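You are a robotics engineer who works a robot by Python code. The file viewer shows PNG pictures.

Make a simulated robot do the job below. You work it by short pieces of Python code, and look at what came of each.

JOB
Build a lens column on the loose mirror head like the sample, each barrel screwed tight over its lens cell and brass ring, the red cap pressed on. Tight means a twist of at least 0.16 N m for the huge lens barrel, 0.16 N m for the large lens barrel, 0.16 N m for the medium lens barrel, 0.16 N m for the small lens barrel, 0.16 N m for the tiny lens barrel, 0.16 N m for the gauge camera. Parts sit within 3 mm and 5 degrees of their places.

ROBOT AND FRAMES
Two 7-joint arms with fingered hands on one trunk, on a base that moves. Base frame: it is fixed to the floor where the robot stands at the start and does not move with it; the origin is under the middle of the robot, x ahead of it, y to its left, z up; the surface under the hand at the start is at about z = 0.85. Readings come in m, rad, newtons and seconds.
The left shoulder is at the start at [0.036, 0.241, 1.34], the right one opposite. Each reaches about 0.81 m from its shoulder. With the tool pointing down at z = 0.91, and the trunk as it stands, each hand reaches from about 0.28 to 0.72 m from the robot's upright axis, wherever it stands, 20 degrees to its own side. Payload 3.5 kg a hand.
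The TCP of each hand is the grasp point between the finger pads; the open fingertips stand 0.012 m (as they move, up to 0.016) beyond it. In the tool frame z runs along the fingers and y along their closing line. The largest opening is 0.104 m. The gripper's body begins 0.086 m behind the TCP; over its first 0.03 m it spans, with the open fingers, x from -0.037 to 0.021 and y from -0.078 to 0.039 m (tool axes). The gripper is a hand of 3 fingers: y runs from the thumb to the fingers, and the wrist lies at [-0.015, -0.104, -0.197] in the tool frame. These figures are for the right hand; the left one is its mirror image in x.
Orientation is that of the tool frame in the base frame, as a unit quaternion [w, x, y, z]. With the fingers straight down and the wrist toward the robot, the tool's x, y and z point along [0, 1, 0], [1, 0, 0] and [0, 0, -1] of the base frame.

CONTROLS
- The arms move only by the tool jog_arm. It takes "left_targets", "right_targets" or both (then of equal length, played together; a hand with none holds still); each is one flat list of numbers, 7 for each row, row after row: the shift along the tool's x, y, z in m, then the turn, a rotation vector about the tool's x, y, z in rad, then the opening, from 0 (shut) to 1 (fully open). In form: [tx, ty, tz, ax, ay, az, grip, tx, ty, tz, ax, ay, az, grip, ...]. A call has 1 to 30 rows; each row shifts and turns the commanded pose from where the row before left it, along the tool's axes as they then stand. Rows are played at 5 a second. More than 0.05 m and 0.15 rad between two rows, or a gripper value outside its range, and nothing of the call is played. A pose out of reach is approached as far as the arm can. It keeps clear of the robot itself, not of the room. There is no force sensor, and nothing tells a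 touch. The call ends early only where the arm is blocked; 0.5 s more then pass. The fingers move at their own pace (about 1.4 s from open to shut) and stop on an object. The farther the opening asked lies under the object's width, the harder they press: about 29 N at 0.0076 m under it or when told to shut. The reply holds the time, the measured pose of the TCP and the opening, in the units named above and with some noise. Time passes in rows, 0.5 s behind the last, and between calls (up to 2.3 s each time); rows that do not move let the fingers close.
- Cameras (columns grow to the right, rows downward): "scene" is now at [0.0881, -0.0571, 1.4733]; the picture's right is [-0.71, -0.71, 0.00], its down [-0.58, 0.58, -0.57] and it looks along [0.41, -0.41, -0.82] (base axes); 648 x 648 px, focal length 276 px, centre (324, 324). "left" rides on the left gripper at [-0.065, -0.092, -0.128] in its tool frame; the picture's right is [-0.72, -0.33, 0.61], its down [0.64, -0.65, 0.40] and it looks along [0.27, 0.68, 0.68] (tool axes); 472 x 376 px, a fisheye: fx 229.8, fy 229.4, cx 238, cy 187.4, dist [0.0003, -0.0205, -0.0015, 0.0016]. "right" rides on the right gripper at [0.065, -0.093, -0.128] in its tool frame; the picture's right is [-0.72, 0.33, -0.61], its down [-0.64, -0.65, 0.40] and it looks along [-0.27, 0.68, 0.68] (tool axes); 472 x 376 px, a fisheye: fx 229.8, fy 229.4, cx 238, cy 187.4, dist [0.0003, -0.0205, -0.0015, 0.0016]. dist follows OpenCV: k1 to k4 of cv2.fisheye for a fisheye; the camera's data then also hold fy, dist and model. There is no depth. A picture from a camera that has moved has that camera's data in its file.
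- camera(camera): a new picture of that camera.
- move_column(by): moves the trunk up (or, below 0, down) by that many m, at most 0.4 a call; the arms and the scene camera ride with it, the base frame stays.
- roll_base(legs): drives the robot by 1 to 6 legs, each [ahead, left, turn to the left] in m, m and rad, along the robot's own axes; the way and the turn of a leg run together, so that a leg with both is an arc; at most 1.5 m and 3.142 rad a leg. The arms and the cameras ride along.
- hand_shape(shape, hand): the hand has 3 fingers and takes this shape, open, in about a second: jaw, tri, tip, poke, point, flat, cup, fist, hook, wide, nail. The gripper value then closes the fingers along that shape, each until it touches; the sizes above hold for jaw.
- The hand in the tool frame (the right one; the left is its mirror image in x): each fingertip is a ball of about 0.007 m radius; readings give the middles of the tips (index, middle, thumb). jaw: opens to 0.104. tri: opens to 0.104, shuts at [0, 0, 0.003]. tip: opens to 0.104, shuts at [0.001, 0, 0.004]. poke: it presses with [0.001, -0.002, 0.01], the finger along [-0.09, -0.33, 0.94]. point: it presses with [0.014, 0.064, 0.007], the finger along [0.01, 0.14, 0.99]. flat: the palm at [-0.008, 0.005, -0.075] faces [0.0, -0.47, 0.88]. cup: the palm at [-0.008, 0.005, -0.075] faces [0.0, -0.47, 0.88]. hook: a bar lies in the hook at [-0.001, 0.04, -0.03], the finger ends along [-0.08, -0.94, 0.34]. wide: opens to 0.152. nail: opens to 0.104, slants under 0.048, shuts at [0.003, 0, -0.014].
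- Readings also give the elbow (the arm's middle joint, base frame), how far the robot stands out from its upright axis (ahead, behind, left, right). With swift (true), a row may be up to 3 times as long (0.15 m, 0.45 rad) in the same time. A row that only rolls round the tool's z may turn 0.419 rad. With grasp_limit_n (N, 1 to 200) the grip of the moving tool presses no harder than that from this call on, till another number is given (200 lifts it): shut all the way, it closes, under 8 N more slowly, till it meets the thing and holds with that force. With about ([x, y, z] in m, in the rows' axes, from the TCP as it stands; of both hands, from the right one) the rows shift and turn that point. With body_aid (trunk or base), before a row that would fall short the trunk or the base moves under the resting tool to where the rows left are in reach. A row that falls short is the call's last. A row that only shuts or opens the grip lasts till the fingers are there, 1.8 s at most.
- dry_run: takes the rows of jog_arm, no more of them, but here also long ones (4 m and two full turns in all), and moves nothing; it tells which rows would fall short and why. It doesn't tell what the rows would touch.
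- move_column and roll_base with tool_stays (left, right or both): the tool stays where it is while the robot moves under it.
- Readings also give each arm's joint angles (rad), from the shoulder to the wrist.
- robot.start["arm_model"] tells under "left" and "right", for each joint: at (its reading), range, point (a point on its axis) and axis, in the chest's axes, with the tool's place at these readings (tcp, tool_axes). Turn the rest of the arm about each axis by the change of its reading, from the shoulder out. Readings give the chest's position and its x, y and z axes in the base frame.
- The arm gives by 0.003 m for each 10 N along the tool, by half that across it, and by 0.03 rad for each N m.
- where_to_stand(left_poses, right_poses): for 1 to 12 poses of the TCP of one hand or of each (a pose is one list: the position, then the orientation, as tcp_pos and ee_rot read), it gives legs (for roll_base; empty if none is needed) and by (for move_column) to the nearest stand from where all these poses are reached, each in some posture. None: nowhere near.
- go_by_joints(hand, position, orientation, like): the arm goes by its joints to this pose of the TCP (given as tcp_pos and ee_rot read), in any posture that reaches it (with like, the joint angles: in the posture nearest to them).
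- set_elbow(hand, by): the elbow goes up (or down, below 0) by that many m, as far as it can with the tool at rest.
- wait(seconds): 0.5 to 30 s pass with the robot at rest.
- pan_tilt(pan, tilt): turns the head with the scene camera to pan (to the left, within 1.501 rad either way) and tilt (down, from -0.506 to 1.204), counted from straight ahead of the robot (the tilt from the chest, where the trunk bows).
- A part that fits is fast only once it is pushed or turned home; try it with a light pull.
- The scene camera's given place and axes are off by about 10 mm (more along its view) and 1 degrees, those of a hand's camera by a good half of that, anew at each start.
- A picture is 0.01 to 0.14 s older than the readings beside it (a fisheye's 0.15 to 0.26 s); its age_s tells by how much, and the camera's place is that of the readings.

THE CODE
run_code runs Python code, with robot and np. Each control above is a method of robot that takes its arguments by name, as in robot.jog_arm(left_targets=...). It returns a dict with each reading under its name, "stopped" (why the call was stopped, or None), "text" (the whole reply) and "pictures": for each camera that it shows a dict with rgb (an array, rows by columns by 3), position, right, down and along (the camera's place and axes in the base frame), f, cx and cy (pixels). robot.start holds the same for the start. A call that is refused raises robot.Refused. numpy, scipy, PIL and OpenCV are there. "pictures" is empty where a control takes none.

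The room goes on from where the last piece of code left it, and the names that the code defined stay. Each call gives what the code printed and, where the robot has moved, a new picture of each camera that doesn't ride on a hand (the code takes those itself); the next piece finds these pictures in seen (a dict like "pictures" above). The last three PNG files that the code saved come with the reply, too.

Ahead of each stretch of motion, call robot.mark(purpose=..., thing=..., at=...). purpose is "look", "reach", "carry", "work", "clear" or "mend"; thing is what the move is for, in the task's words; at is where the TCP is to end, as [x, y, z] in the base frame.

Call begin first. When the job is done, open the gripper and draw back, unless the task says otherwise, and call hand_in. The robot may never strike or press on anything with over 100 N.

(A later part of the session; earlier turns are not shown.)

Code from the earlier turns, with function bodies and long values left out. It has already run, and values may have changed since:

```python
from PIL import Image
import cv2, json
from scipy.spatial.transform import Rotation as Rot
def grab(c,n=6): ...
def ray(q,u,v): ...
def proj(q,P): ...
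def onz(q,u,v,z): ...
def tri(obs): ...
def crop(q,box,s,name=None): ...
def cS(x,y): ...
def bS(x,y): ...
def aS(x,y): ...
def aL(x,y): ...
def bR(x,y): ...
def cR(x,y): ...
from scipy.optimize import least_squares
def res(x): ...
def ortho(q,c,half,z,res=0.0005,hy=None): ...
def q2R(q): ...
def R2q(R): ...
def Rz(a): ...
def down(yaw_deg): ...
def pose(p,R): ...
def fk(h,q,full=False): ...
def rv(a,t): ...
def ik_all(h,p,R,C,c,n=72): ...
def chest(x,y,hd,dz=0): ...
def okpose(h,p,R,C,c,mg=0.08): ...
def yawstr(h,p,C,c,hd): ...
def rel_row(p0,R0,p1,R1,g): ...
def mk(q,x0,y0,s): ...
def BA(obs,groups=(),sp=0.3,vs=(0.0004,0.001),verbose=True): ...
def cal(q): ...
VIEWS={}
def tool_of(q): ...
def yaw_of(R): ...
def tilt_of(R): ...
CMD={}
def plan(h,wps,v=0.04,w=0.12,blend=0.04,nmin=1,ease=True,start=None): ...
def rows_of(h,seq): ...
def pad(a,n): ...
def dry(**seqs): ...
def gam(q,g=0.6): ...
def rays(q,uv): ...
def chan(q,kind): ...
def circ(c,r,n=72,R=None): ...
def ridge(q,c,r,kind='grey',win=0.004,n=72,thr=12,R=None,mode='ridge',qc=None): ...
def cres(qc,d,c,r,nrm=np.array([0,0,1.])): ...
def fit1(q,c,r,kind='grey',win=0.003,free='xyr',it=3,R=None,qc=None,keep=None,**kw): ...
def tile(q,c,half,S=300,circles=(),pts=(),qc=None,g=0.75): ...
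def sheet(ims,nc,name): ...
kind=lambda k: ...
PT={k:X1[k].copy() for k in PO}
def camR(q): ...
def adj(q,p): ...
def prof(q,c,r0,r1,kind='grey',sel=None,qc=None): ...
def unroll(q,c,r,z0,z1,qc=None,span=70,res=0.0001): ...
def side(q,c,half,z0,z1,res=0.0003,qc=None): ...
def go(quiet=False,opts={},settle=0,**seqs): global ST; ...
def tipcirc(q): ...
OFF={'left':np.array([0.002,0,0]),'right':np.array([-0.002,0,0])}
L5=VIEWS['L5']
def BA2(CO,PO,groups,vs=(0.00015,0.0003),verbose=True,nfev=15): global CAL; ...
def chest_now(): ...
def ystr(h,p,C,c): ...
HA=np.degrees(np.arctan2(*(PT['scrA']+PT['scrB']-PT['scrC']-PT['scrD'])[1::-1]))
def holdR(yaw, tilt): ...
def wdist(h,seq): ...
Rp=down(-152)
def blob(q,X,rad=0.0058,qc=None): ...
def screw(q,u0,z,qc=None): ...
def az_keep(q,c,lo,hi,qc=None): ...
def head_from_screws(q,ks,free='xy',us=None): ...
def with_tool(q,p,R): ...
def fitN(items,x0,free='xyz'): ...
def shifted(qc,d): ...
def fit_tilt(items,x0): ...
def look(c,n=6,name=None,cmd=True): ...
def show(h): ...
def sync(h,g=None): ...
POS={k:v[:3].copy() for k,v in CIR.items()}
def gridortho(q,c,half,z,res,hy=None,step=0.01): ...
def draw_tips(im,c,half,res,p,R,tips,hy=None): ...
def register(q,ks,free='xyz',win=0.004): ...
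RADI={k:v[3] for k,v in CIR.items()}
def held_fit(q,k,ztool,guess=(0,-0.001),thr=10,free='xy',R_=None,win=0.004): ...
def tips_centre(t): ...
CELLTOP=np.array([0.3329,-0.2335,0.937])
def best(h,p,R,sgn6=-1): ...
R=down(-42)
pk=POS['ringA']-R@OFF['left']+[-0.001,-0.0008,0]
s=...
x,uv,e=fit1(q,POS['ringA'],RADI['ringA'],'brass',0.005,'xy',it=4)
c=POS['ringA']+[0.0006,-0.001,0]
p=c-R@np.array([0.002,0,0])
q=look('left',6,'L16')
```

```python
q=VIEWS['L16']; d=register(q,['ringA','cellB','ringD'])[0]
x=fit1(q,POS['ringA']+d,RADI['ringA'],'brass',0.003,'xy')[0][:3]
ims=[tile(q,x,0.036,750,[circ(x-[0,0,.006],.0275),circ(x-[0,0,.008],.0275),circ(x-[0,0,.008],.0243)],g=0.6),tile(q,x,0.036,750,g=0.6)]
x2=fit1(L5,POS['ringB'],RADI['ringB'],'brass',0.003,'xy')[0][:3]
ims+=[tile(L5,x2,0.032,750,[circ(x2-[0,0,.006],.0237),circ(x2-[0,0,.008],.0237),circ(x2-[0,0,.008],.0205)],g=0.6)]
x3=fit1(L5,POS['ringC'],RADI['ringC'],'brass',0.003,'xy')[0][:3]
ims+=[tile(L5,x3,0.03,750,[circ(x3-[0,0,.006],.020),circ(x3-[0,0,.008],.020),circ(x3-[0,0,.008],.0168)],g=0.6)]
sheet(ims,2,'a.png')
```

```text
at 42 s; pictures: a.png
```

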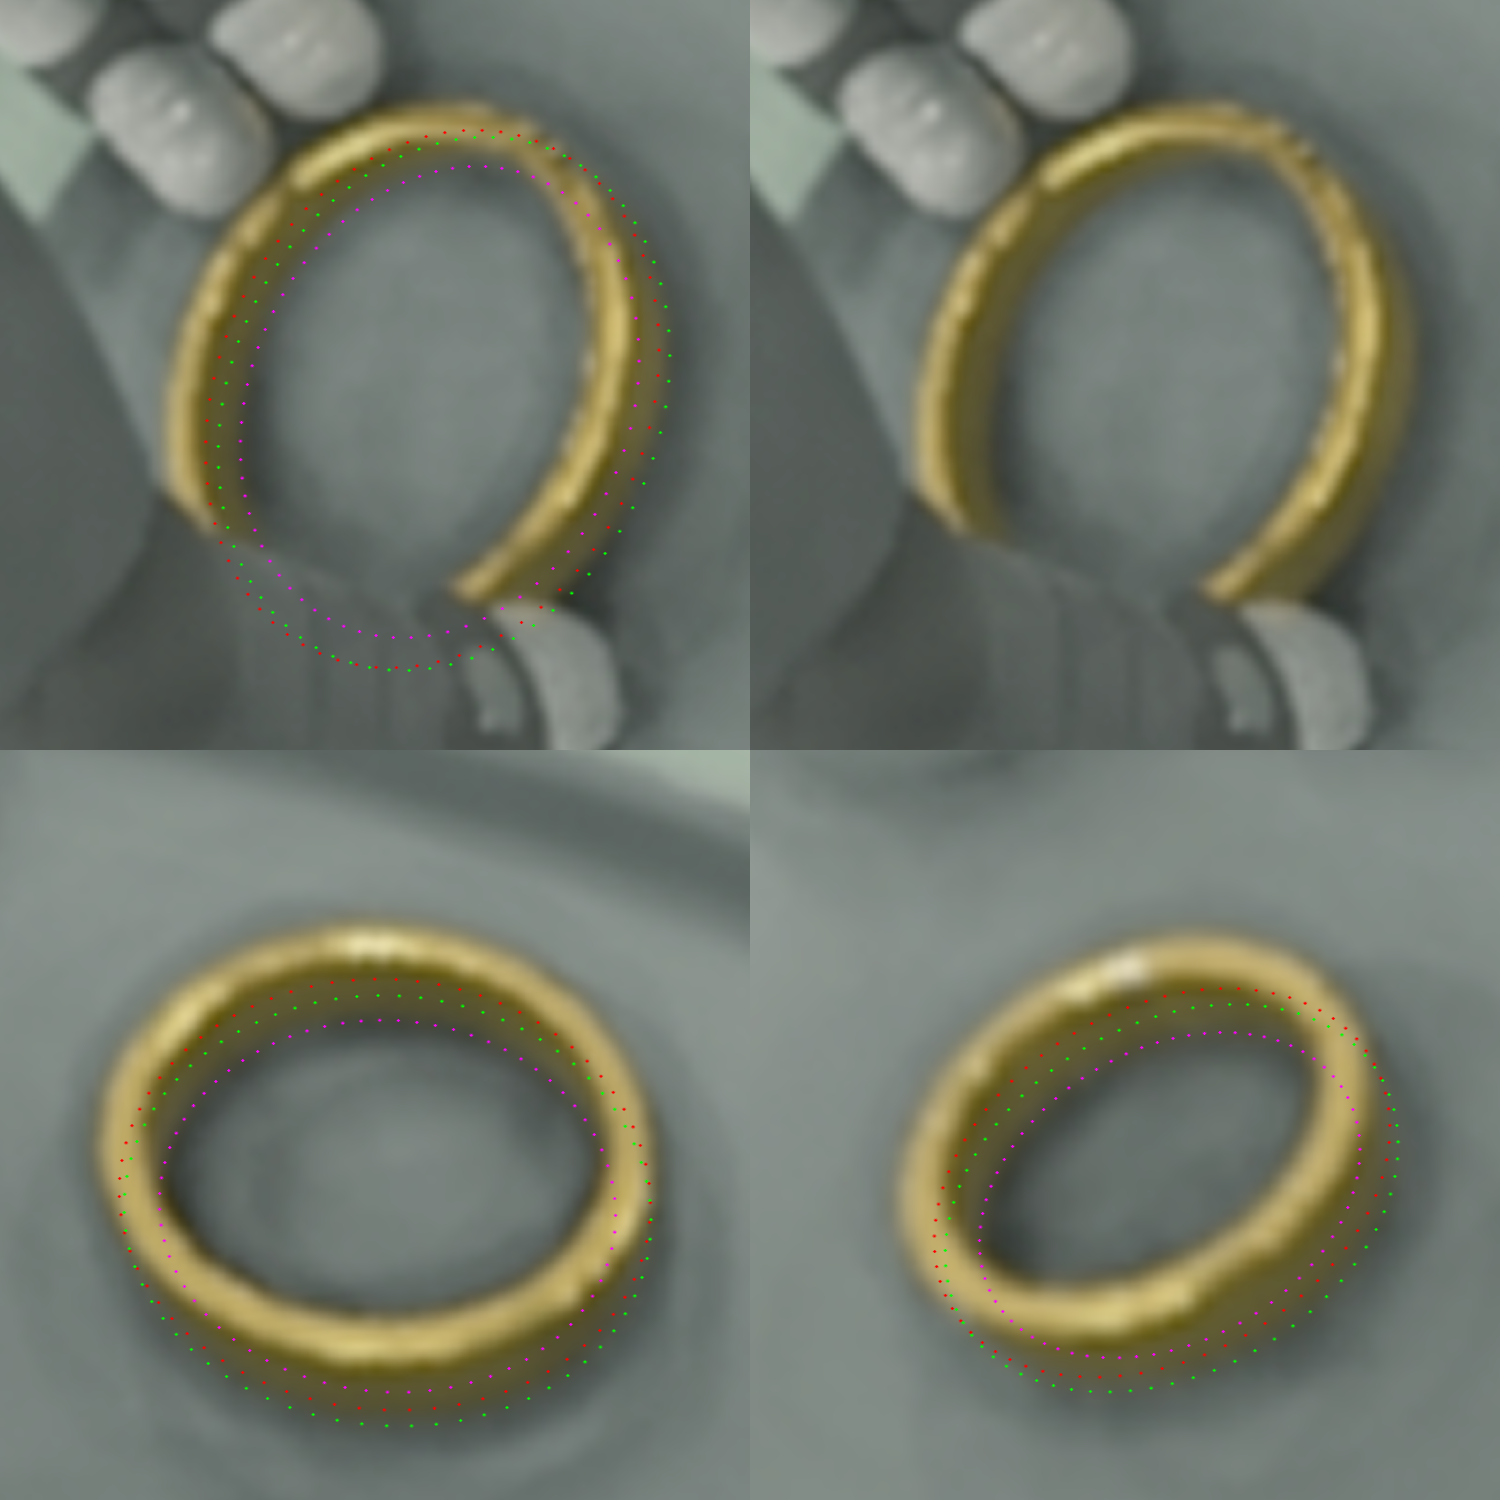

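```python
def lean(R,deg): return R@Rot.from_rotvec([-np.radians(deg),0,0]).as_matrix()
p,R,g=CMD['left']; R2=lean(R,1.5)
go(left=[(p+[0,0,-0.0008],R2,g)],settle=2)
q=look('left',6,'L17'); print(register(q,['cellB','ringD']),register(q,['ringA','cellB','ringD']))
sheet([tile(q,POS['ringA'],0.055,800,tipcirc(q))],1,'a.png')
```

```text
left t 42.6 cmd [ 0.7926 -0.3765  0.8627] read-cmd [ 0.2 -0.2  4.1] cam-cmd [-0.3  0.9  2.5] rot [ 0.08  0.07 -0.17] yaw -42.2 w 0.0598
   tips [[-0.0056, 0.0369, 0.0047], [0.0112, 0.0379, 0.0039], [-0.0004, -0.0379, 0.0029]] q [1.328, 0.641, -1.41, 0.819, 1.033, -0.737, 0.593] elb [0.5828, -0.0634, 1.1295]
(array([-8.88461888e-06, -1.02438569e-03, -2.88415768e-03]), np.float64(0.15)) (array([-1.22311547e-05, -9.48049411e-04, -2.98866175e-03]), np.float64(0.33))
at 43 s; pictures: scene, a.png
```

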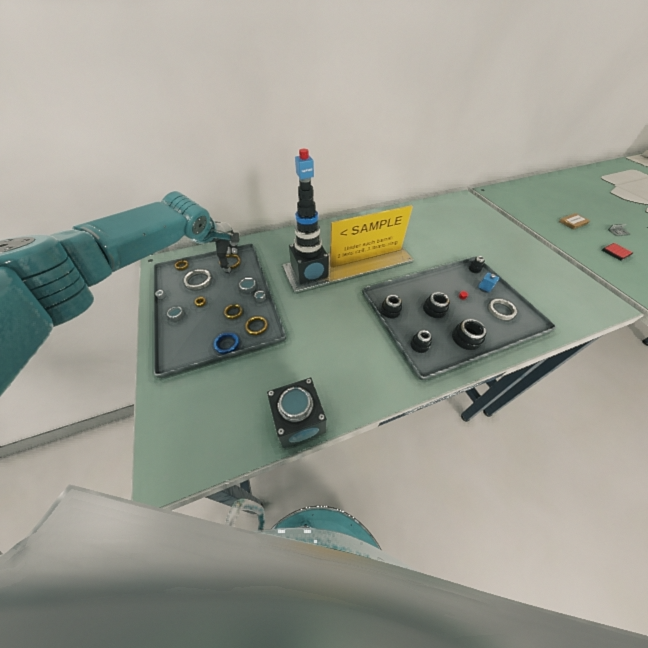

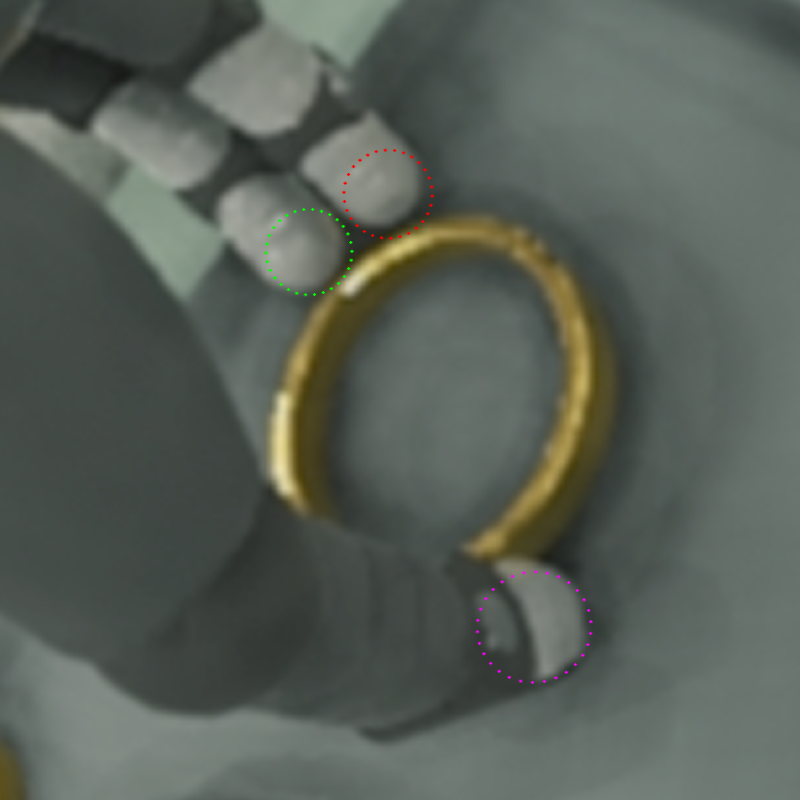

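```python
p,_,g=CMD['left']; p=p+[0,0,0.0008]
go(left=[(p,R,g),(p,R,0.0)],opts=dict(grasp_limit_n=5),settle=1)
q=look('left',6,'L18'); print(register(q,['cellB','ringD']),tips_centre(q['tips']))
go(left=[(p+[0,0,0.003],R,0.0),(p+[0,0,0.009],R,0.0),(p+[0,0,0.016],R,0.0)],settle=2)
q2=look('left',6,'L19'); print(register(q2,['cellB','ringD']),tips_centre(q2['tips']))
print(held_fit(q2,'ringA',0.0005,free='xyz')[::2])
sheet([tile(v,tool_of(v)[0],0.05,750,tipcirc(v)) for v in (q,q2)],2,'a.png')
```

```text
left t 43.9 cmd [ 0.7926 -0.3765  0.8635] read-cmd [-0.1  2.5  2.7] cam-cmd [-1.   1.9  2.6] rot [-0.19 -0.11 -0.15] yaw -42.2 w 0.0495
   tips [[-0.0053, 0.0307, 0.0039], [0.0111, 0.0298, 0.0022], [0.0002, -0.0343, 0.003]] q [1.332, 0.627, -1.405, 0.785, 1.066, -0.752, 0.553] elb [0.5811, -0.0651, 1.1304]
(array([-0.0005138 , -0.00154089, -0.00136047]), np.float64(0.2)) (array([ 0.0012, -0.0015]), np.float64(0.0328))
left t 45.2 cmd [ 0.7926 -0.3765  0.8795] read-cmd [1.1 0.  0.5] cam-cmd [ 0.3 -0.2 -0.4] rot [-0.23 -0.23 -0.01] yaw -42.0 w 0.0486
   tips [[-0.0063, 0.0304, 0.0037], [0.0119, 0.0301, 0.004], [0.0002, -0.0343, 0.003]] q [1.374, 0.644, -1.45, 0.815, 1.094, -0.766, 0.569] elb [0.5816, -0.0638, 1.1415]
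(array([-0.00090099, -0.00032715,  0.00094553]), np.float64(0.2)) (array([ 0.0023, -0.0014]), np.float64(0.033))
(array([0.00194656, 0.00145752, 0.00426077]), 0.31)
at 45 s; pictures: scene, a.png
```

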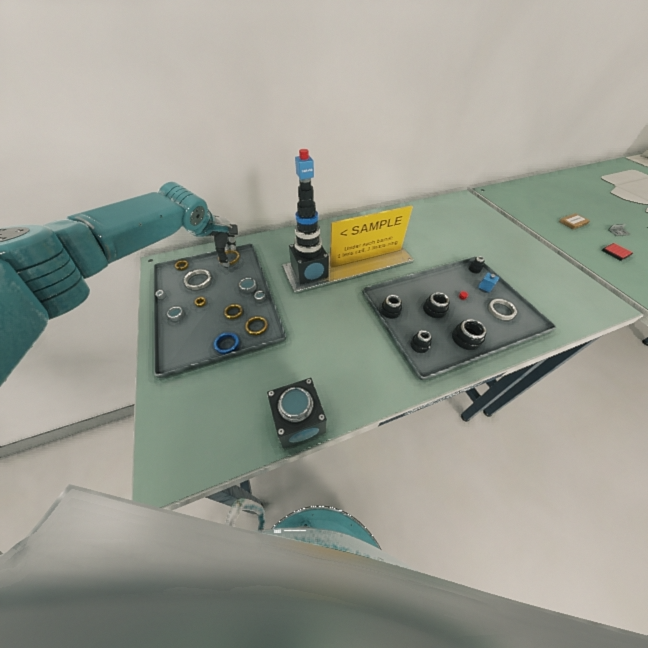

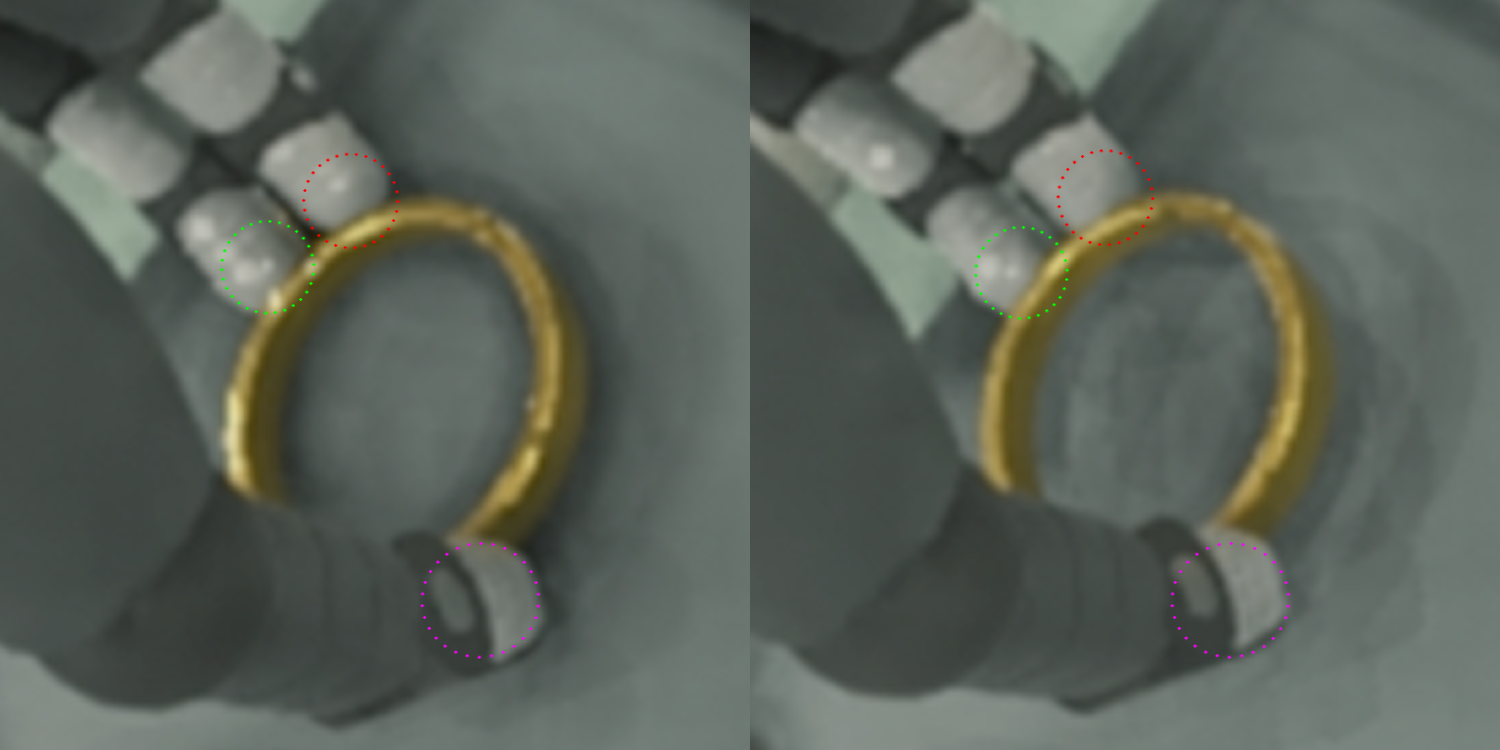

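```python
def held_tilt(q,k,h0,win=0.003,thr=10,r=None,kd=None):
    p,R=tool_of(q); qc=cal(q); c=p+R@h0; n=np.array([0,0,1.]); r=r or RADI[k]
    for it in range(3):
        a=np.cross([0,1,0],n);a/=np.linalg.norm(a); Rn=np.stack([a,np.cross(n,a),n],1)
        uv=ridge(q,c,r,kd or kind(k),win,R=Rn,thr=thr,n=120); D=rays(q,uv)
        def f(y):
            n=np.array([y[3],y[4],1.]);n/=np.linalg.norm(n); return cres(qc,D,y[:3],r,n)
        s=least_squares(f,np.r_[c,n[:2]],loss='cauchy',f_scale=0.3,x_scale=[1e-3]*3+[.02]*2); c=s.x[:3]; n=np.array([s.x[3],s.x[4],1.]);n/=np.linalg.norm(n)
    ok=np.abs(s.fun)<0.7
    return np.round(R.T@(c-p),4),np.round(np.degrees(R.T@n)[:2],1),ok.sum(),np.sqrt(np.mean(s.fun[ok]**2)).round(2),uv[ok]
for n in ['L12','L13','L16','L17','L18','L19']:
    print(n,held_tilt(VIEWS[n],'ringA',np.array([0.0015,0,0.001]))[:4])
for n in ['L5','L6','L7','L8']:
    print(n,held_tilt(VIEWS[n],'cellA',np.array([0.001,-0.001,0.001]))[:4])
```

```text
L12 (array([0.0023, 0.0033, 0.0038]), array([-2.2,  1.4]), np.int64(83), np.float64(0.25))
L13 (array([0.0024, 0.0016, 0.0032]), array([-2. ,  0.2]), np.int64(79), np.float64(0.28))
L16 (array([0.0039, 0.0039, 0.0066]), array([-3.8, -1. ]), np.int64(89), np.float64(0.28))
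L17 (array([0.0036, 0.0034, 0.0062]), array([-3.9,  0.7]), np.int64(89), np.float64(0.29))
L18 (array([0.0019, 0.0003, 0.0036]), array([-3.2,  0.9]), np.int64(86), np.float64(0.3))
L19 (array([0.0015, 0.001 , 0.0035]), array([-0.5,  0.9]), np.int64(76), np.float64(0.21))
L5 (array([ 0.0026, -0.0018,  0.0028]), array([-0.6,  0.4]), np.int64(87), np.float64(0.15))
L6 (array([0.0005, 0.0004, 0.0013]), array([-1.6,  0.5]), np.int64(86), np.float64(0.23))
L7 (array([-0.0018, -0.0034, -0.0036]), array([-1.4,  3.1]), np.int64(53), np.float64(0.25))
L8 (array([-0.0018, -0.0046, -0.0048]), array([0.7, 1.8]), np.int64(62), np.float64(0.21))
at 45 s; pictures: none, as the robot has not moved
```

```python
HELD=held_fit(VIEWS['L19'],'ringA',0.0005)[0]; print(HELD)
p,R,_=CMD['left']
sL=plan('left',[(p+[0,0,0.035],None,None),([0.55,-0.27,0.97],down(-85),None),([0.36,-0.236,0.972],down(-148),None),(CELLTOP+[0,0,0.013]-Rp@HELD,Rp,None)],v=0.03,w=0.11,blend=0.03)
robot.mark(purpose="carry",thing="huge brass ring",at=[0.333,-0.234,0.937])
go(left=sL,settle=3)
q=look('left',8,'L20'); S=look('scene',8,'S20'); p,R=tool_of(q)
print('screws',head_from_screws(q,'AD'),head_from_screws(q,'AD','xyz'))
h,uv,e=held_fit(q,'ringA',HELD[2],HELD[:2],win=0.003); print('held',h,len(uv),e); c=p+R@h; print(c-CELLTOP)
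sheet([tile(q,CELLTOP+[0,0,.006],0.048,750),tile(S,CELLTOP+[0,0,.006],0.048,750),tile(q,CELLTOP+[0,0,.006],0.048,750,[circ(CELLTOP,.0226),circ(c-[0,0,.008],.0275)],uv),tile(S,CELLTOP+[0,0,.006],0.048,750,[circ(CELLTOP,.0226),circ(c-[0,0,.008],.0275),circ(c,.0259)])],2,'a.png')
```

```text
[ 0.00013089 -0.00211013  0.0005    ]
left t 50.5 cmd [ 0.331  -0.2344  0.9505] read-cmd [-1.4  0.3 -0.2] cam-cmd [-2.4  1.3 -0.4] rot [-0.2   0.27 -0.04] yaw -152.0 w 0.0481
   tips [[-0.0065, 0.0313, 0.0042], [0.0119, 0.0301, 0.004], [0.0012, -0.0344, 0.0028]] q [1.41, 0.925, -1.55, 2.334, 1.525, -0.922, -0.36] elb [0.6098, 0.0142, 1.1668]
screws (array([0.00153088, 0.00039892, 0.        ]), array([ 0.22,  0.17, -0.25, -0.15])) (array([ 0.00148117,  0.00029346, -0.0002424 ]), array([ 0.25,  0.11, -0.26, -0.09]))
held [ 0.00088655 -0.00152058  0.0005    ] 29 0.39
[-0.00016579 -0.00094399  0.013     ]
at 51 s; pictures: scene, a.png
```

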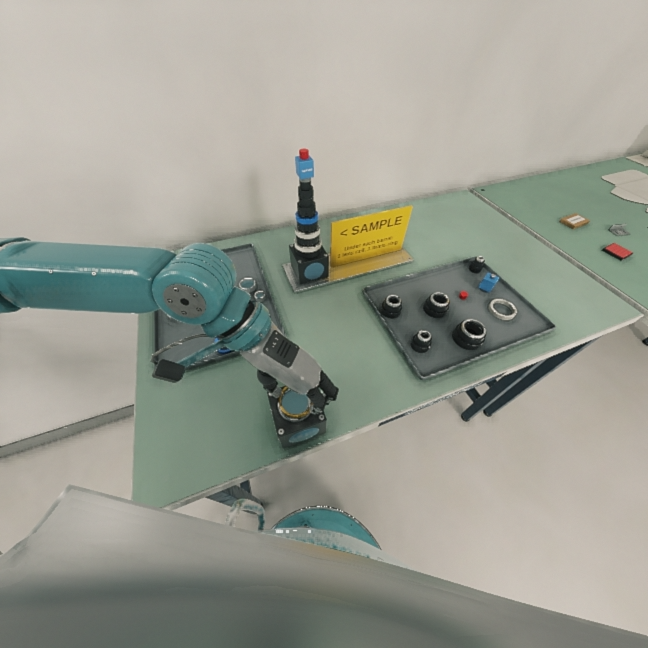

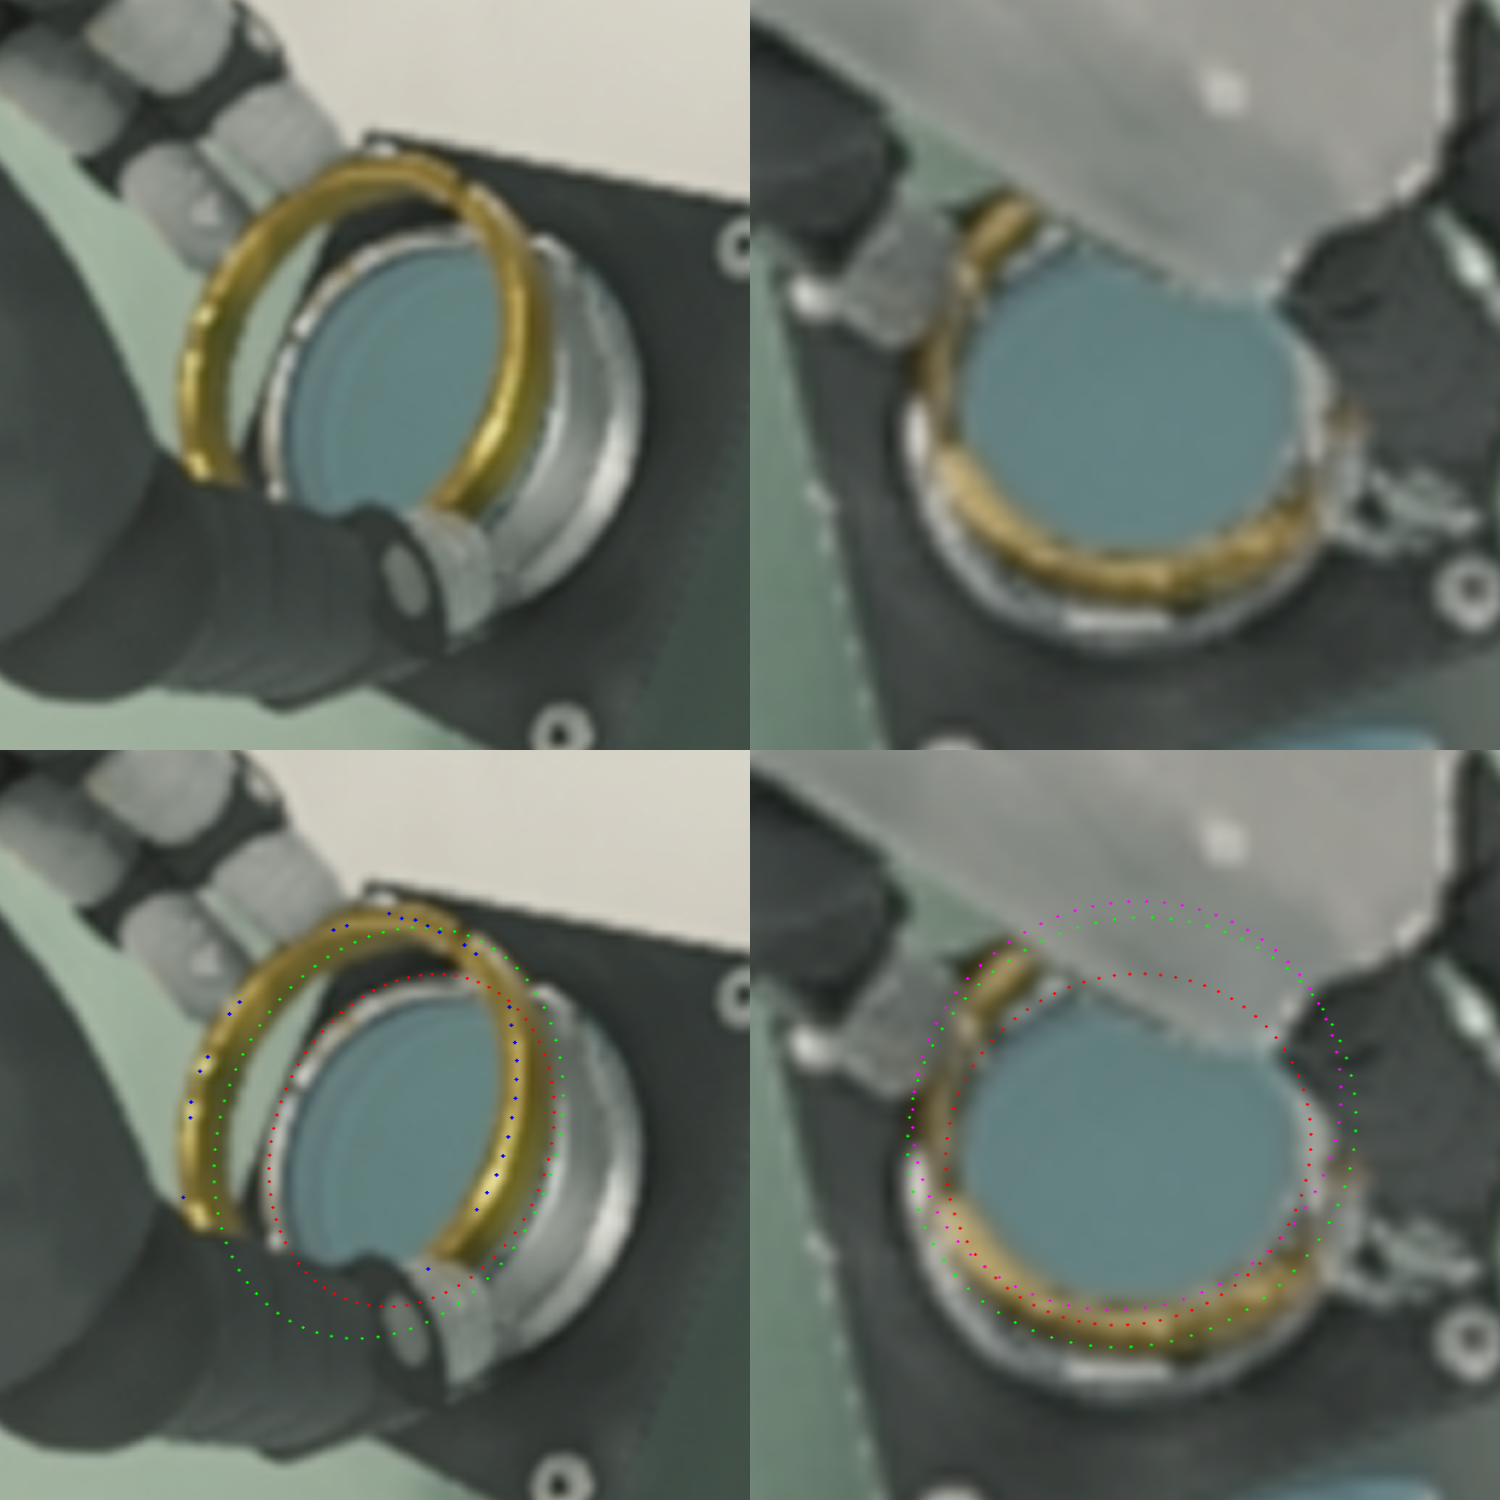

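```python
_chan0=chan
def chan(q,kind):
    key='_c_'+kind
    if key not in q:
        a=q['rgb'].astype(float)
        q[key]={'rb':lambda:a[...,0]-a[...,2],'br':lambda:a[...,2]-a[...,0],'teal':lambda:a[...,1]-a[...,0]}.get(kind,lambda:_chan0(q,kind))()
    return q[key]
def Rn_of(n):
    a=np.cross([0,1,0],n);a/=np.linalg.norm(a); return np.stack([a,np.cross(n,a),n],1)
def efit(views,edges,c0,free='xy',n0=(0,0),win=0.0018,it=3,prior=None,npt=120):
    """views: [(raw view, calibrated view, weight)], edges: [(r,dz,azlo,azhi,mode,channel,thr)], |azimuth| from the side facing the camera.
    free: of x y z a b (tilts) e (edge bias px) r (radius offset)"""
    x=np.r_[c0,n0,0,0].astype(float); ix=['xyzaber'.index(k) for k in free]; x00=x.copy()
    for k in range(it):
        n=np.array([x[3],x[4],1.]);n/=np.linalg.norm(n); D=[]
        for vi,(q,qc,w) in enumerate(views):
            for r,dz,lo,hi,mode,ch,thr in edges:
                c=x[:3]+n*dz; uv=ridge(q,c,r+x[6],ch,win,n=npt,thr=thr,R=Rn_of(n),mode=mode,qc=qc)
                if len(uv):
                    m=az_keep(q,c,lo,hi,qc)(uv)|az_keep(q,c,-hi,-lo,qc)(uv); uv=uv[m]
                    if 'mask' in q and len(uv): uv=uv[~q['mask'][uv[:,1].astype(int),uv[:,0].astype(int)]]
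                if len(uv): D.append((vi,qc,rays(q,uv),r,dz,{'up':-1,'down':1,'ridge':0}[mode],w,uv))
        def f(y,pr=True):
            z=x.copy();z[ix]=y; n=np.array([z[3],z[4],1.]);n/=np.linalg.norm(n)
            o=[w*(cres(qc,d,z[:3]+n*dz,r+z[6],n)-sg*z[5]) for vi,qc,d,r,dz,sg,w,uv in D]
            if prior and pr: o.append(np.array([(z['xyzaber'.index(k)]-x00['xyzaber'.index(k)])/s*0.05 for k,s in prior.items() for _ in range(100)]))
            return np.concatenate(o)
        s=least_squares(f,x[ix],loss='cauchy',f_scale=0.35,x_scale=np.array([1e-3,1e-3,1e-3,.02,.02,.3,3e-4])[ix]); x[ix]=s.x
    rs=f(s.x,False); ok=np.abs(rs)<0.7; pts=[[] for _ in views]; i=0
    for vi,*_,uv in D: pts[vi]+=list(uv[ok[i:i+len(uv)]]); i+=len(uv)
    return dict(c=x[:3],tilt=np.degrees(x[3:5]).round(1),bias=round(x[5],2),dr=round(x[6]*1e3,2),n=int(ok.sum()),rms=np.sqrt(np.mean(rs[ok]**2)).round(2),pts=[np.array(p) for p in pts],nrm=x[3:5])
def pr(f,ref,tag=''): print(tag,np.round((f['c']-ref)*1e3,2),'tilt',f['tilt'],'bias',f['bias'],'dr',f['dr'],'n',f['n'],'rms',f['rms'])
def ring_edges(rm,w=0.0016,h=0.008,ch='rb',thr=9): return [(rm+w,0,95,181,'down',ch,thr),(rm+w,-h,-1,80,'down',ch,thr),(rm-w,0,-1,70,'up',ch,thr),(rm-w,-h,110,181,'up',ch,thr)]
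def V(q,d=None,w=1): return (q,cal(q) if d is None else shifted(cal(q),d),w)
# test on rings lying on the tray
for n,k in [('L16','ringA'),('L5','ringB'),('L5','ringC'),('L4b','ringB')]:
    v=VIEWS[n]; ref=fit1(v,POS[k],RADI[k],'brass',0.004,'xy')[0][:3]
    if n=='L16': ref=fit1(v,POS[k]-[0,0,.0017],RADI[k],'brass',0.004,'xy')[0][:3]
    pr(efit([V(v)],ring_edges(RADI[k]),ref,'xye'),ref,n+k); pr(efit([V(v)],ring_edges(RADI[k]),ref,'xyzabe'),ref,'   ')
q=VIEWS['L20'];S=VIEWS['S20']; dL=head_from_screws(q,'AD','xyz')[0]; dS=head_from_screws(S,'ACD')[0]; p,R=tool_of(q); c0=p+R@HELD-dL
cellE_=lambda r:[(r,0,-1,181,'ridge','grey',10)]
f=efit([V(q,dL)],cellE_(0.0226),CELLTOP); pr(f,CELLTOP,'cell L')
pr(efit([V(q,dL)],ring_edges(.0259),c0,'xye',win=.003),CELLTOP,'ring L'); pr(efit([V(q,dL)],ring_edges(.0259),c0,'xyzabe',win=.003),CELLTOP,'ring L full')
pr(efit([V(S,dS)],ring_edges(.0259,thr=6),c0,'xye',win=.003),CELLTOP,'ring S')
f2=efit([V(q,dL),V(S,dS)],ring_edges(.0259,thr=6),c0,'xyzabe',win=.003); pr(f2,CELLTOP,'ring both')
sheet([tile(q,CELLTOP+[0,0,.006],0.048,750,pts=np.r_[f['pts'][0],f2['pts'][0]]),tile(S,CELLTOP+[0,0,.006],0.048,750,pts=f2['pts'][1])],2,'a.png')
```

```text
L16ringA [ 0.63 -0.15  0.  ] tilt [0. 0.] bias -0.39 dr 0.0 n 103 rms 0.28
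    [ 4.54 -1.33 -5.08] tilt [-2.9 -0.6] bias -0.05 dr 0.0 n 117 rms 0.23
L5ringB [ 0.11 -0.54  0.  ] tilt [0. 0.] bias -0.24 dr 0.0 n 129 rms 0.15
    [ 0.22 -1.11 -0.66] tilt [0.1 0.2] bias -0.2 dr 0.0 n 130 rms 0.15
L5ringC [ 0.32 -0.52  0.  ] tilt [0. 0.] bias -0.17 dr 0.0 n 144 rms 0.19
    [ 1.29 -1.59 -1.43] tilt [-0.2  0.4] bias -0.08 dr 0.0 n 145 rms 0.17
L4bringB [ 0.19 -0.7   0.  ] tilt [0. 0.] bias -0.23 dr 0.0 n 127 rms 0.19
    [ 0.28 -1.   -0.46] tilt [0.  0.3] bias -0.21 dr 0.0 n 128 rms 0.19
cell L [0.8 0.5 0. ] tilt [0. 0.] bias 0.0 dr 0.0 n 62 rms 0.31
ring L [-1.83 -2.03 13.24] tilt [0. 0.] bias -0.68 dr 0.0 n 110 rms 0.38
ring L full [-4.2  -5.09  8.62] tilt [0.  1.6] bias -0.44 dr 0.0 n 138 rms 0.25
ring S [-2.38 -2.37 13.24] tilt [0. 0.] bias -0.12 dr 0.0 n 115 rms 0.27
ring both [-2.31 -2.6  12.33] tilt [-0.2 -0.6] bias -0.41 dr 0.0 n 243 rms 0.37
at 51 s; pictures: a.png
```

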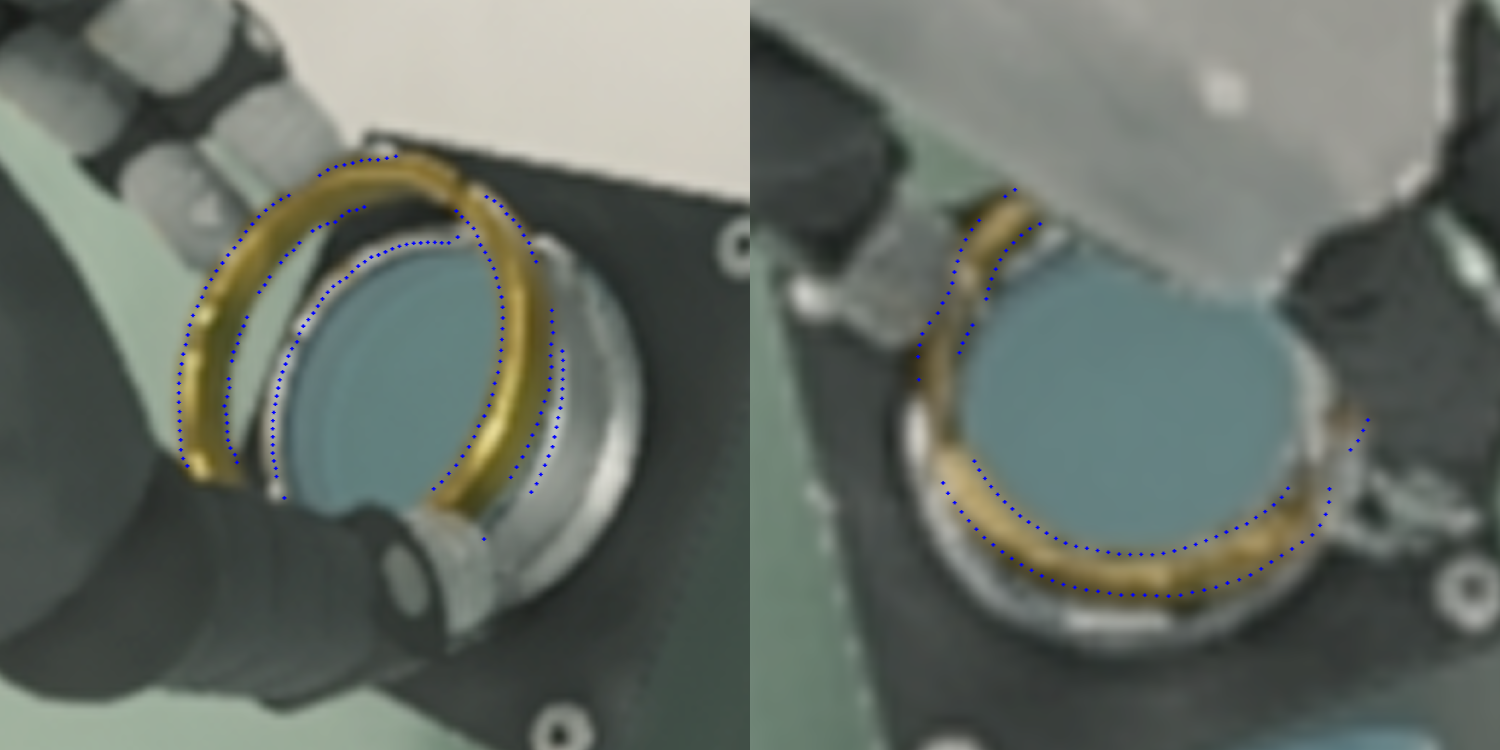

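```python
p,R,g=CMD['left']
go(left=plan('left',[(p+[0.0026,0.0022,-0.003],None,None)],v=0.003,ease=False),settle=2)
q=look('left',8,'L21'); S=look('scene',8,'S21'); p,R=tool_of(q)
dL=head_from_screws(q,'AD','xyz')[0]; dS=head_from_screws(S,'ACD')[0]; c0=p+R@HELD-dL; print(dL)
f=efit([V(q,dL)],cellE_(0.0226),CELLTOP); pr(f,CELLTOP,'cell L')
pr(efit([V(q,dL)],ring_edges(.0257),c0,'xye',win=.002),CELLTOP,'ring L'); pr(efit([V(q,dL)],[(.0257,0,-1,181,'ridge','brass',10)],c0,'xy',win=.002),CELLTOP,'ring L ridge')
pr(efit([V(S,dS)],ring_edges(.0257,thr=6),c0,'xye',win=.002),CELLTOP,'ring S')
f2=efit([V(q,dL),V(S,dS)],ring_edges(.0257,thr=6),c0,'xyzabe',win=.002); pr(f2,CELLTOP,'ring both')
sheet([tile(q,CELLTOP+[0,0,.004],0.04,750),tile(S,CELLTOP+[0,0,.004],0.04,750)],2,'a.png')
```

```text
left t 51.4 cmd [ 0.3336 -0.2322  0.9475] read-cmd [1.1 0.3 0.3] cam-cmd [-0.1 -0.7 -0.2] rot [-0.24  0.28  0.01] yaw -152.0 w 0.0474
   tips [[-0.0069, 0.0305, 0.0035], [0.0119, 0.0301, 0.004], [0.0003, -0.0339, 0.0029]] q [1.401, 0.941, -1.552, 2.332, 1.529, -0.918, -0.38] elb [0.6074, 0.0194, 1.1615]
[0.00111726 0.00069497 0.0001218 ]
cell L [1.24 0.96 0.  ] tilt [0. 0.] bias 0.0 dr 0.0 n 43 rms 0.19
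ring L [ 0.93 -0.06  9.88] tilt [0. 0.] bias -0.7 dr 0.0 n 105 rms 0.29
ring L ridge [1.69 0.8  9.88] tilt [0. 0.] bias 0.0 dr 0.0 n 60 rms 0.33
ring S [1.48 0.64 9.88] tilt [0. 0.] bias -0.16 dr 0.0 n 115 rms 0.27
ring both [ 0.99  0.21 10.12] tilt [-0.1 -0.7] bias -0.44 dr 0.0 n 220 rms 0.33
at 51 s; pictures: scene, a.png
```

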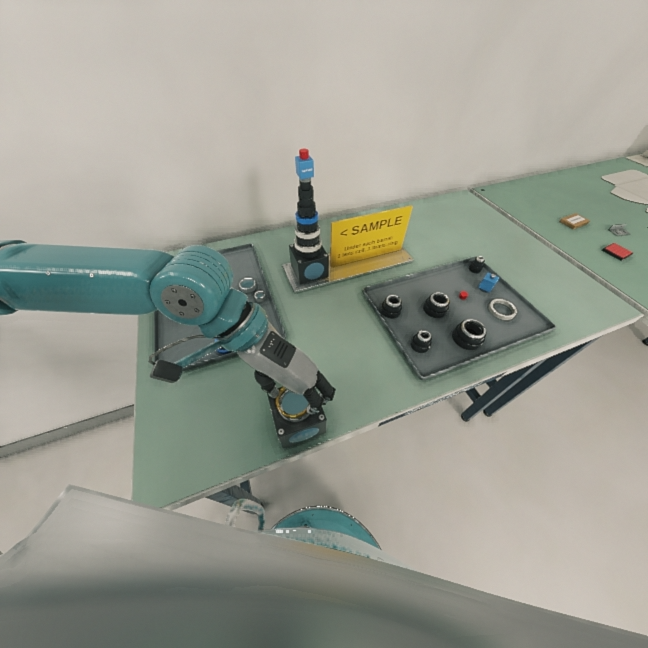

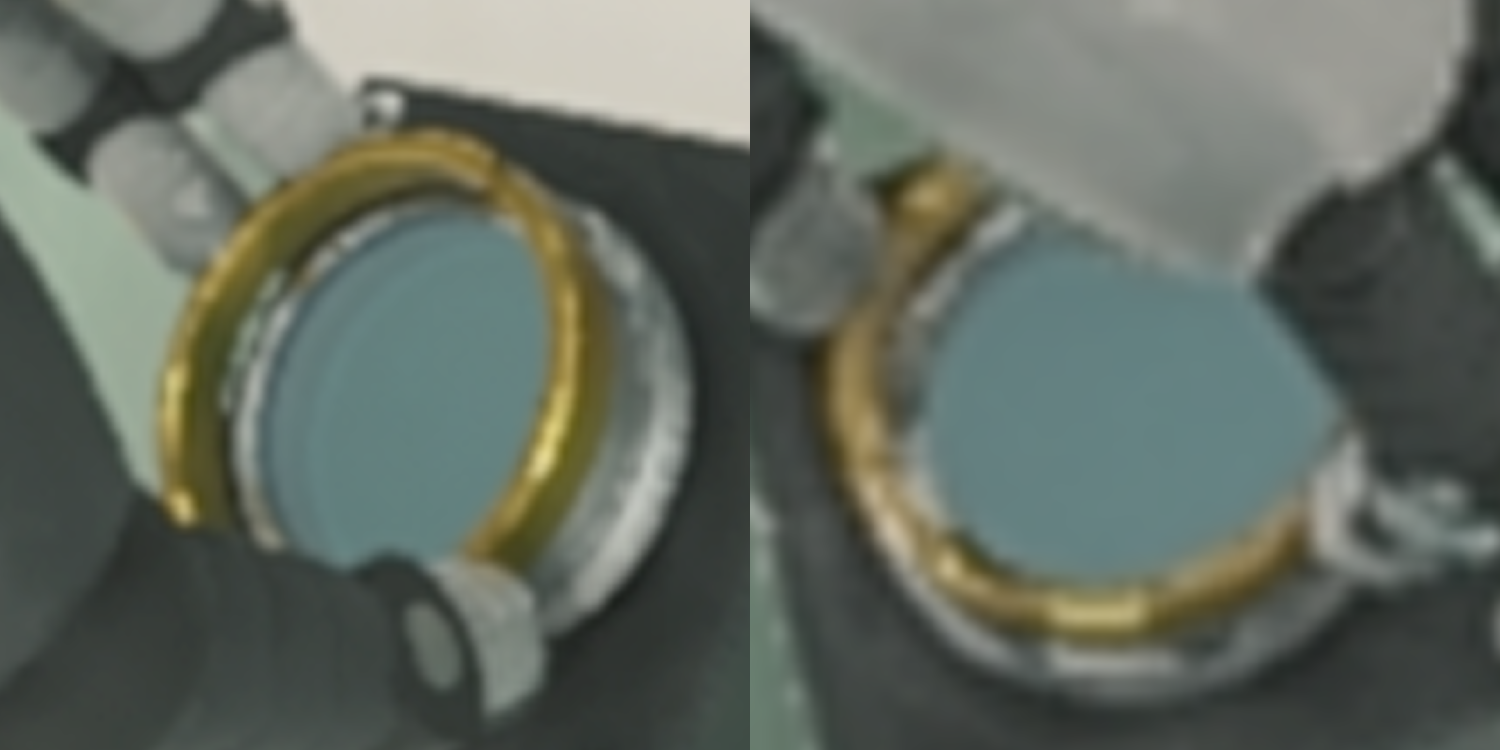

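```python
p,R,g=CMD['left']
go(left=plan('left',[(p+[-0.0004,0,-0.0015],None,None),(p+[-0.0004,0,-0.0105],None,None)],v=0.002,ease=False,blend=0),settle=2)
q=look('left',8,'L22'); S=look('scene',8,'S22'); p,R=tool_of(q)
dL=head_from_screws(q,'AD','xyz')[0]; dS=head_from_screws(S,'ACD')[0]; c0=p+R@HELD-dL; print(dL,dS)
f2=efit([V(q,dL),V(S,dS)],ring_edges(.0257,thr=6),c0,'xyzabe',win=.002); pr(f2,CELLTOP,'ring both')
sheet([tile(q,CELLTOP,0.04,750),tile(S,CELLTOP,0.04,750)],2,'a.png')
```

```text
left t 53.1 cmd [ 0.3332 -0.2322  0.937 ] read-cmd [-0.4  0.7  1.4] cam-cmd [-0.2  0.4  0.1] rot [ 0.14 -0.    0.05] yaw -151.9 w 0.0474
   tips [[-0.0058, 0.0314, 0.0035], [0.0119, 0.0301, 0.004], [0.0003, -0.0339, 0.0029]] q [1.382, 0.935, -1.564, 2.321, 1.504, -0.911, -0.384] elb [0.6084, 0.0199, 1.1567]
[ 4.59983394e-05  1.75153035e-04 -7.84460591e-04] [ 7.21628551e-05 -3.02955575e-05  0.00000000e+00]
ring both [1.61 0.5  0.54] tilt [-0.2 -0. ] bias -0.22 dr 0.0 n 209 rms 0.31
at 53 s; pictures: scene, a.png
```

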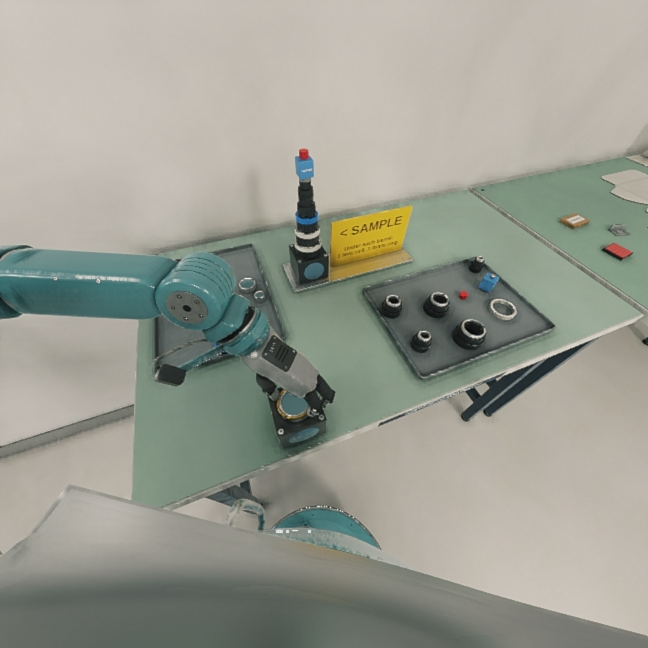

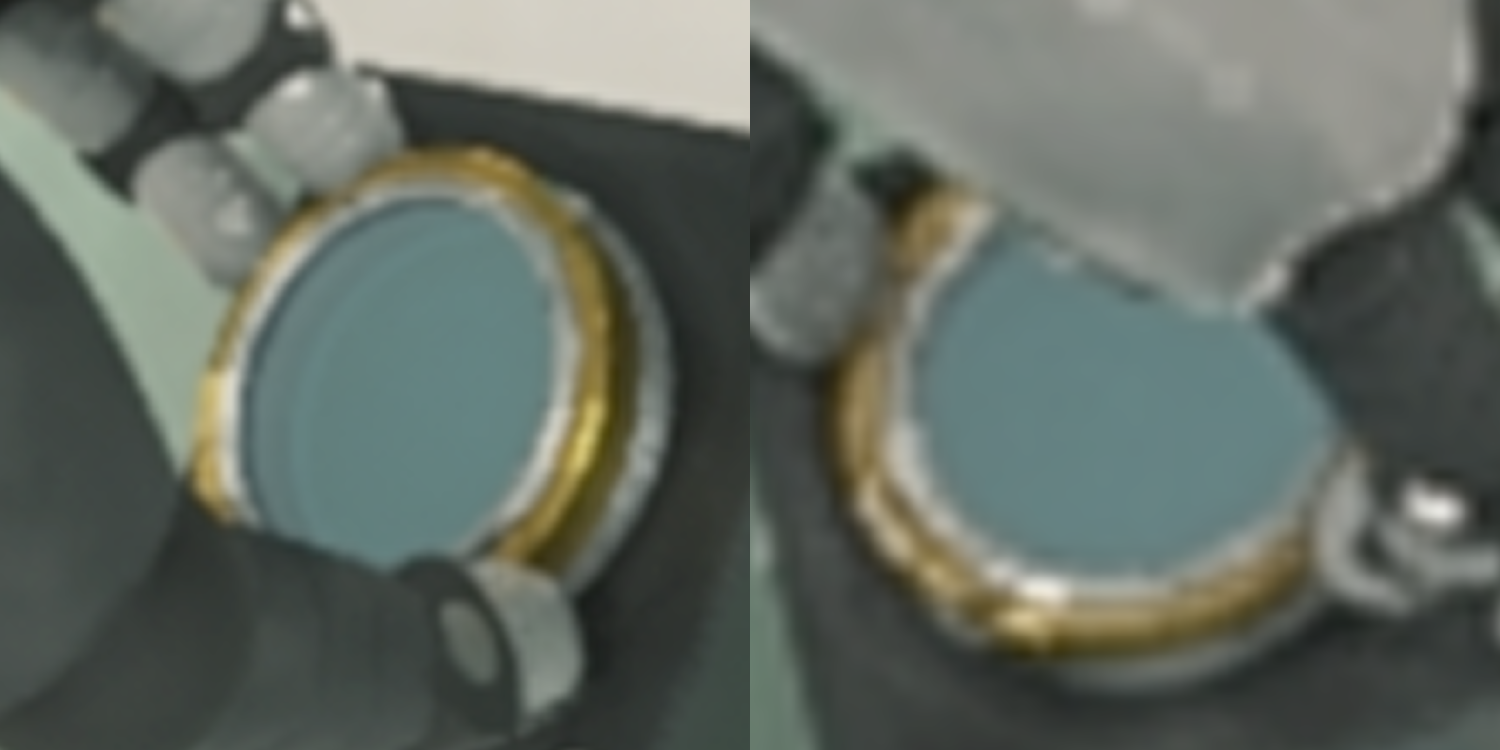

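```python
nH=np.array([np.cos(np.radians(HA)),np.sin(np.radians(HA)),0]); tH=np.array([-nH[1],nH[0],0])
HC=np.mean([PT['scr'+k] for k in 'ABCD'],0)
RH=holdR(HA-90,22); PH=np.array([HC[0],HC[1],0.888])+0.016*nH
p,R,g=CMD['left']
def to_hold(p,R,g_open,zclear):
    return [(p,R,g_open)]+plan('left',[([p[0],p[1],zclear],None,None),(np.array([HC[0],HC[1],max(0.945,zclear-0.04)])+0.10*nH,holdR(HA-97,50),1.0),(PH-0.05*RH[:,2],RH,1.0),(PH,RH,1.0)],v=0.025,w=0.11,blend=0.02,start=[p,R,g_open])
s=to_hold(p,R,0.62,0.968); print(wdist('left',s)); dry(left=s)
print(best('left',PH,RH),best('left',PH,RH,1))
q=VIEWS['L14']; im=gridortho(q,HC,0.06,0.9228,0.0002)
for w,col in [(0.0375,(255,0,0)),(0.04,(0,255,255))]:
    pts=[HC+a*w*nH+b*w*tH for a,b in [(1,1),(1,-1),(-1,-1),(-1,1)]]
    cv2.polylines(im,[np.array([[(0.06-(X[1]-HC[1]))/0.0002,(0.06-(X[0]-HC[0]))/0.0002] for X in pts]).astype(np.int32)],True,col,1)
Image.fromarray(im).save('a.png')
```

```text
[0.282 0.475]
19 rows: every row is in reach
(array([ 0.59,  0.73, -0.87,  1.55,  2.14, -1.27, -0.33]), np.float64(0.72), array([ 0.17,  0.43, -0.19]), array([ 0.41,  0.29, -0.23])) (array([ 1.27,  0.82, -1.91,  1.55, -0.27,  0.96,  2.34]), np.float64(0.66), array([ 0.23,  0.44, -0.08]), array([ 0.41,  0.29, -0.23]))
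at 53 s; pictures: scene, a.png
```

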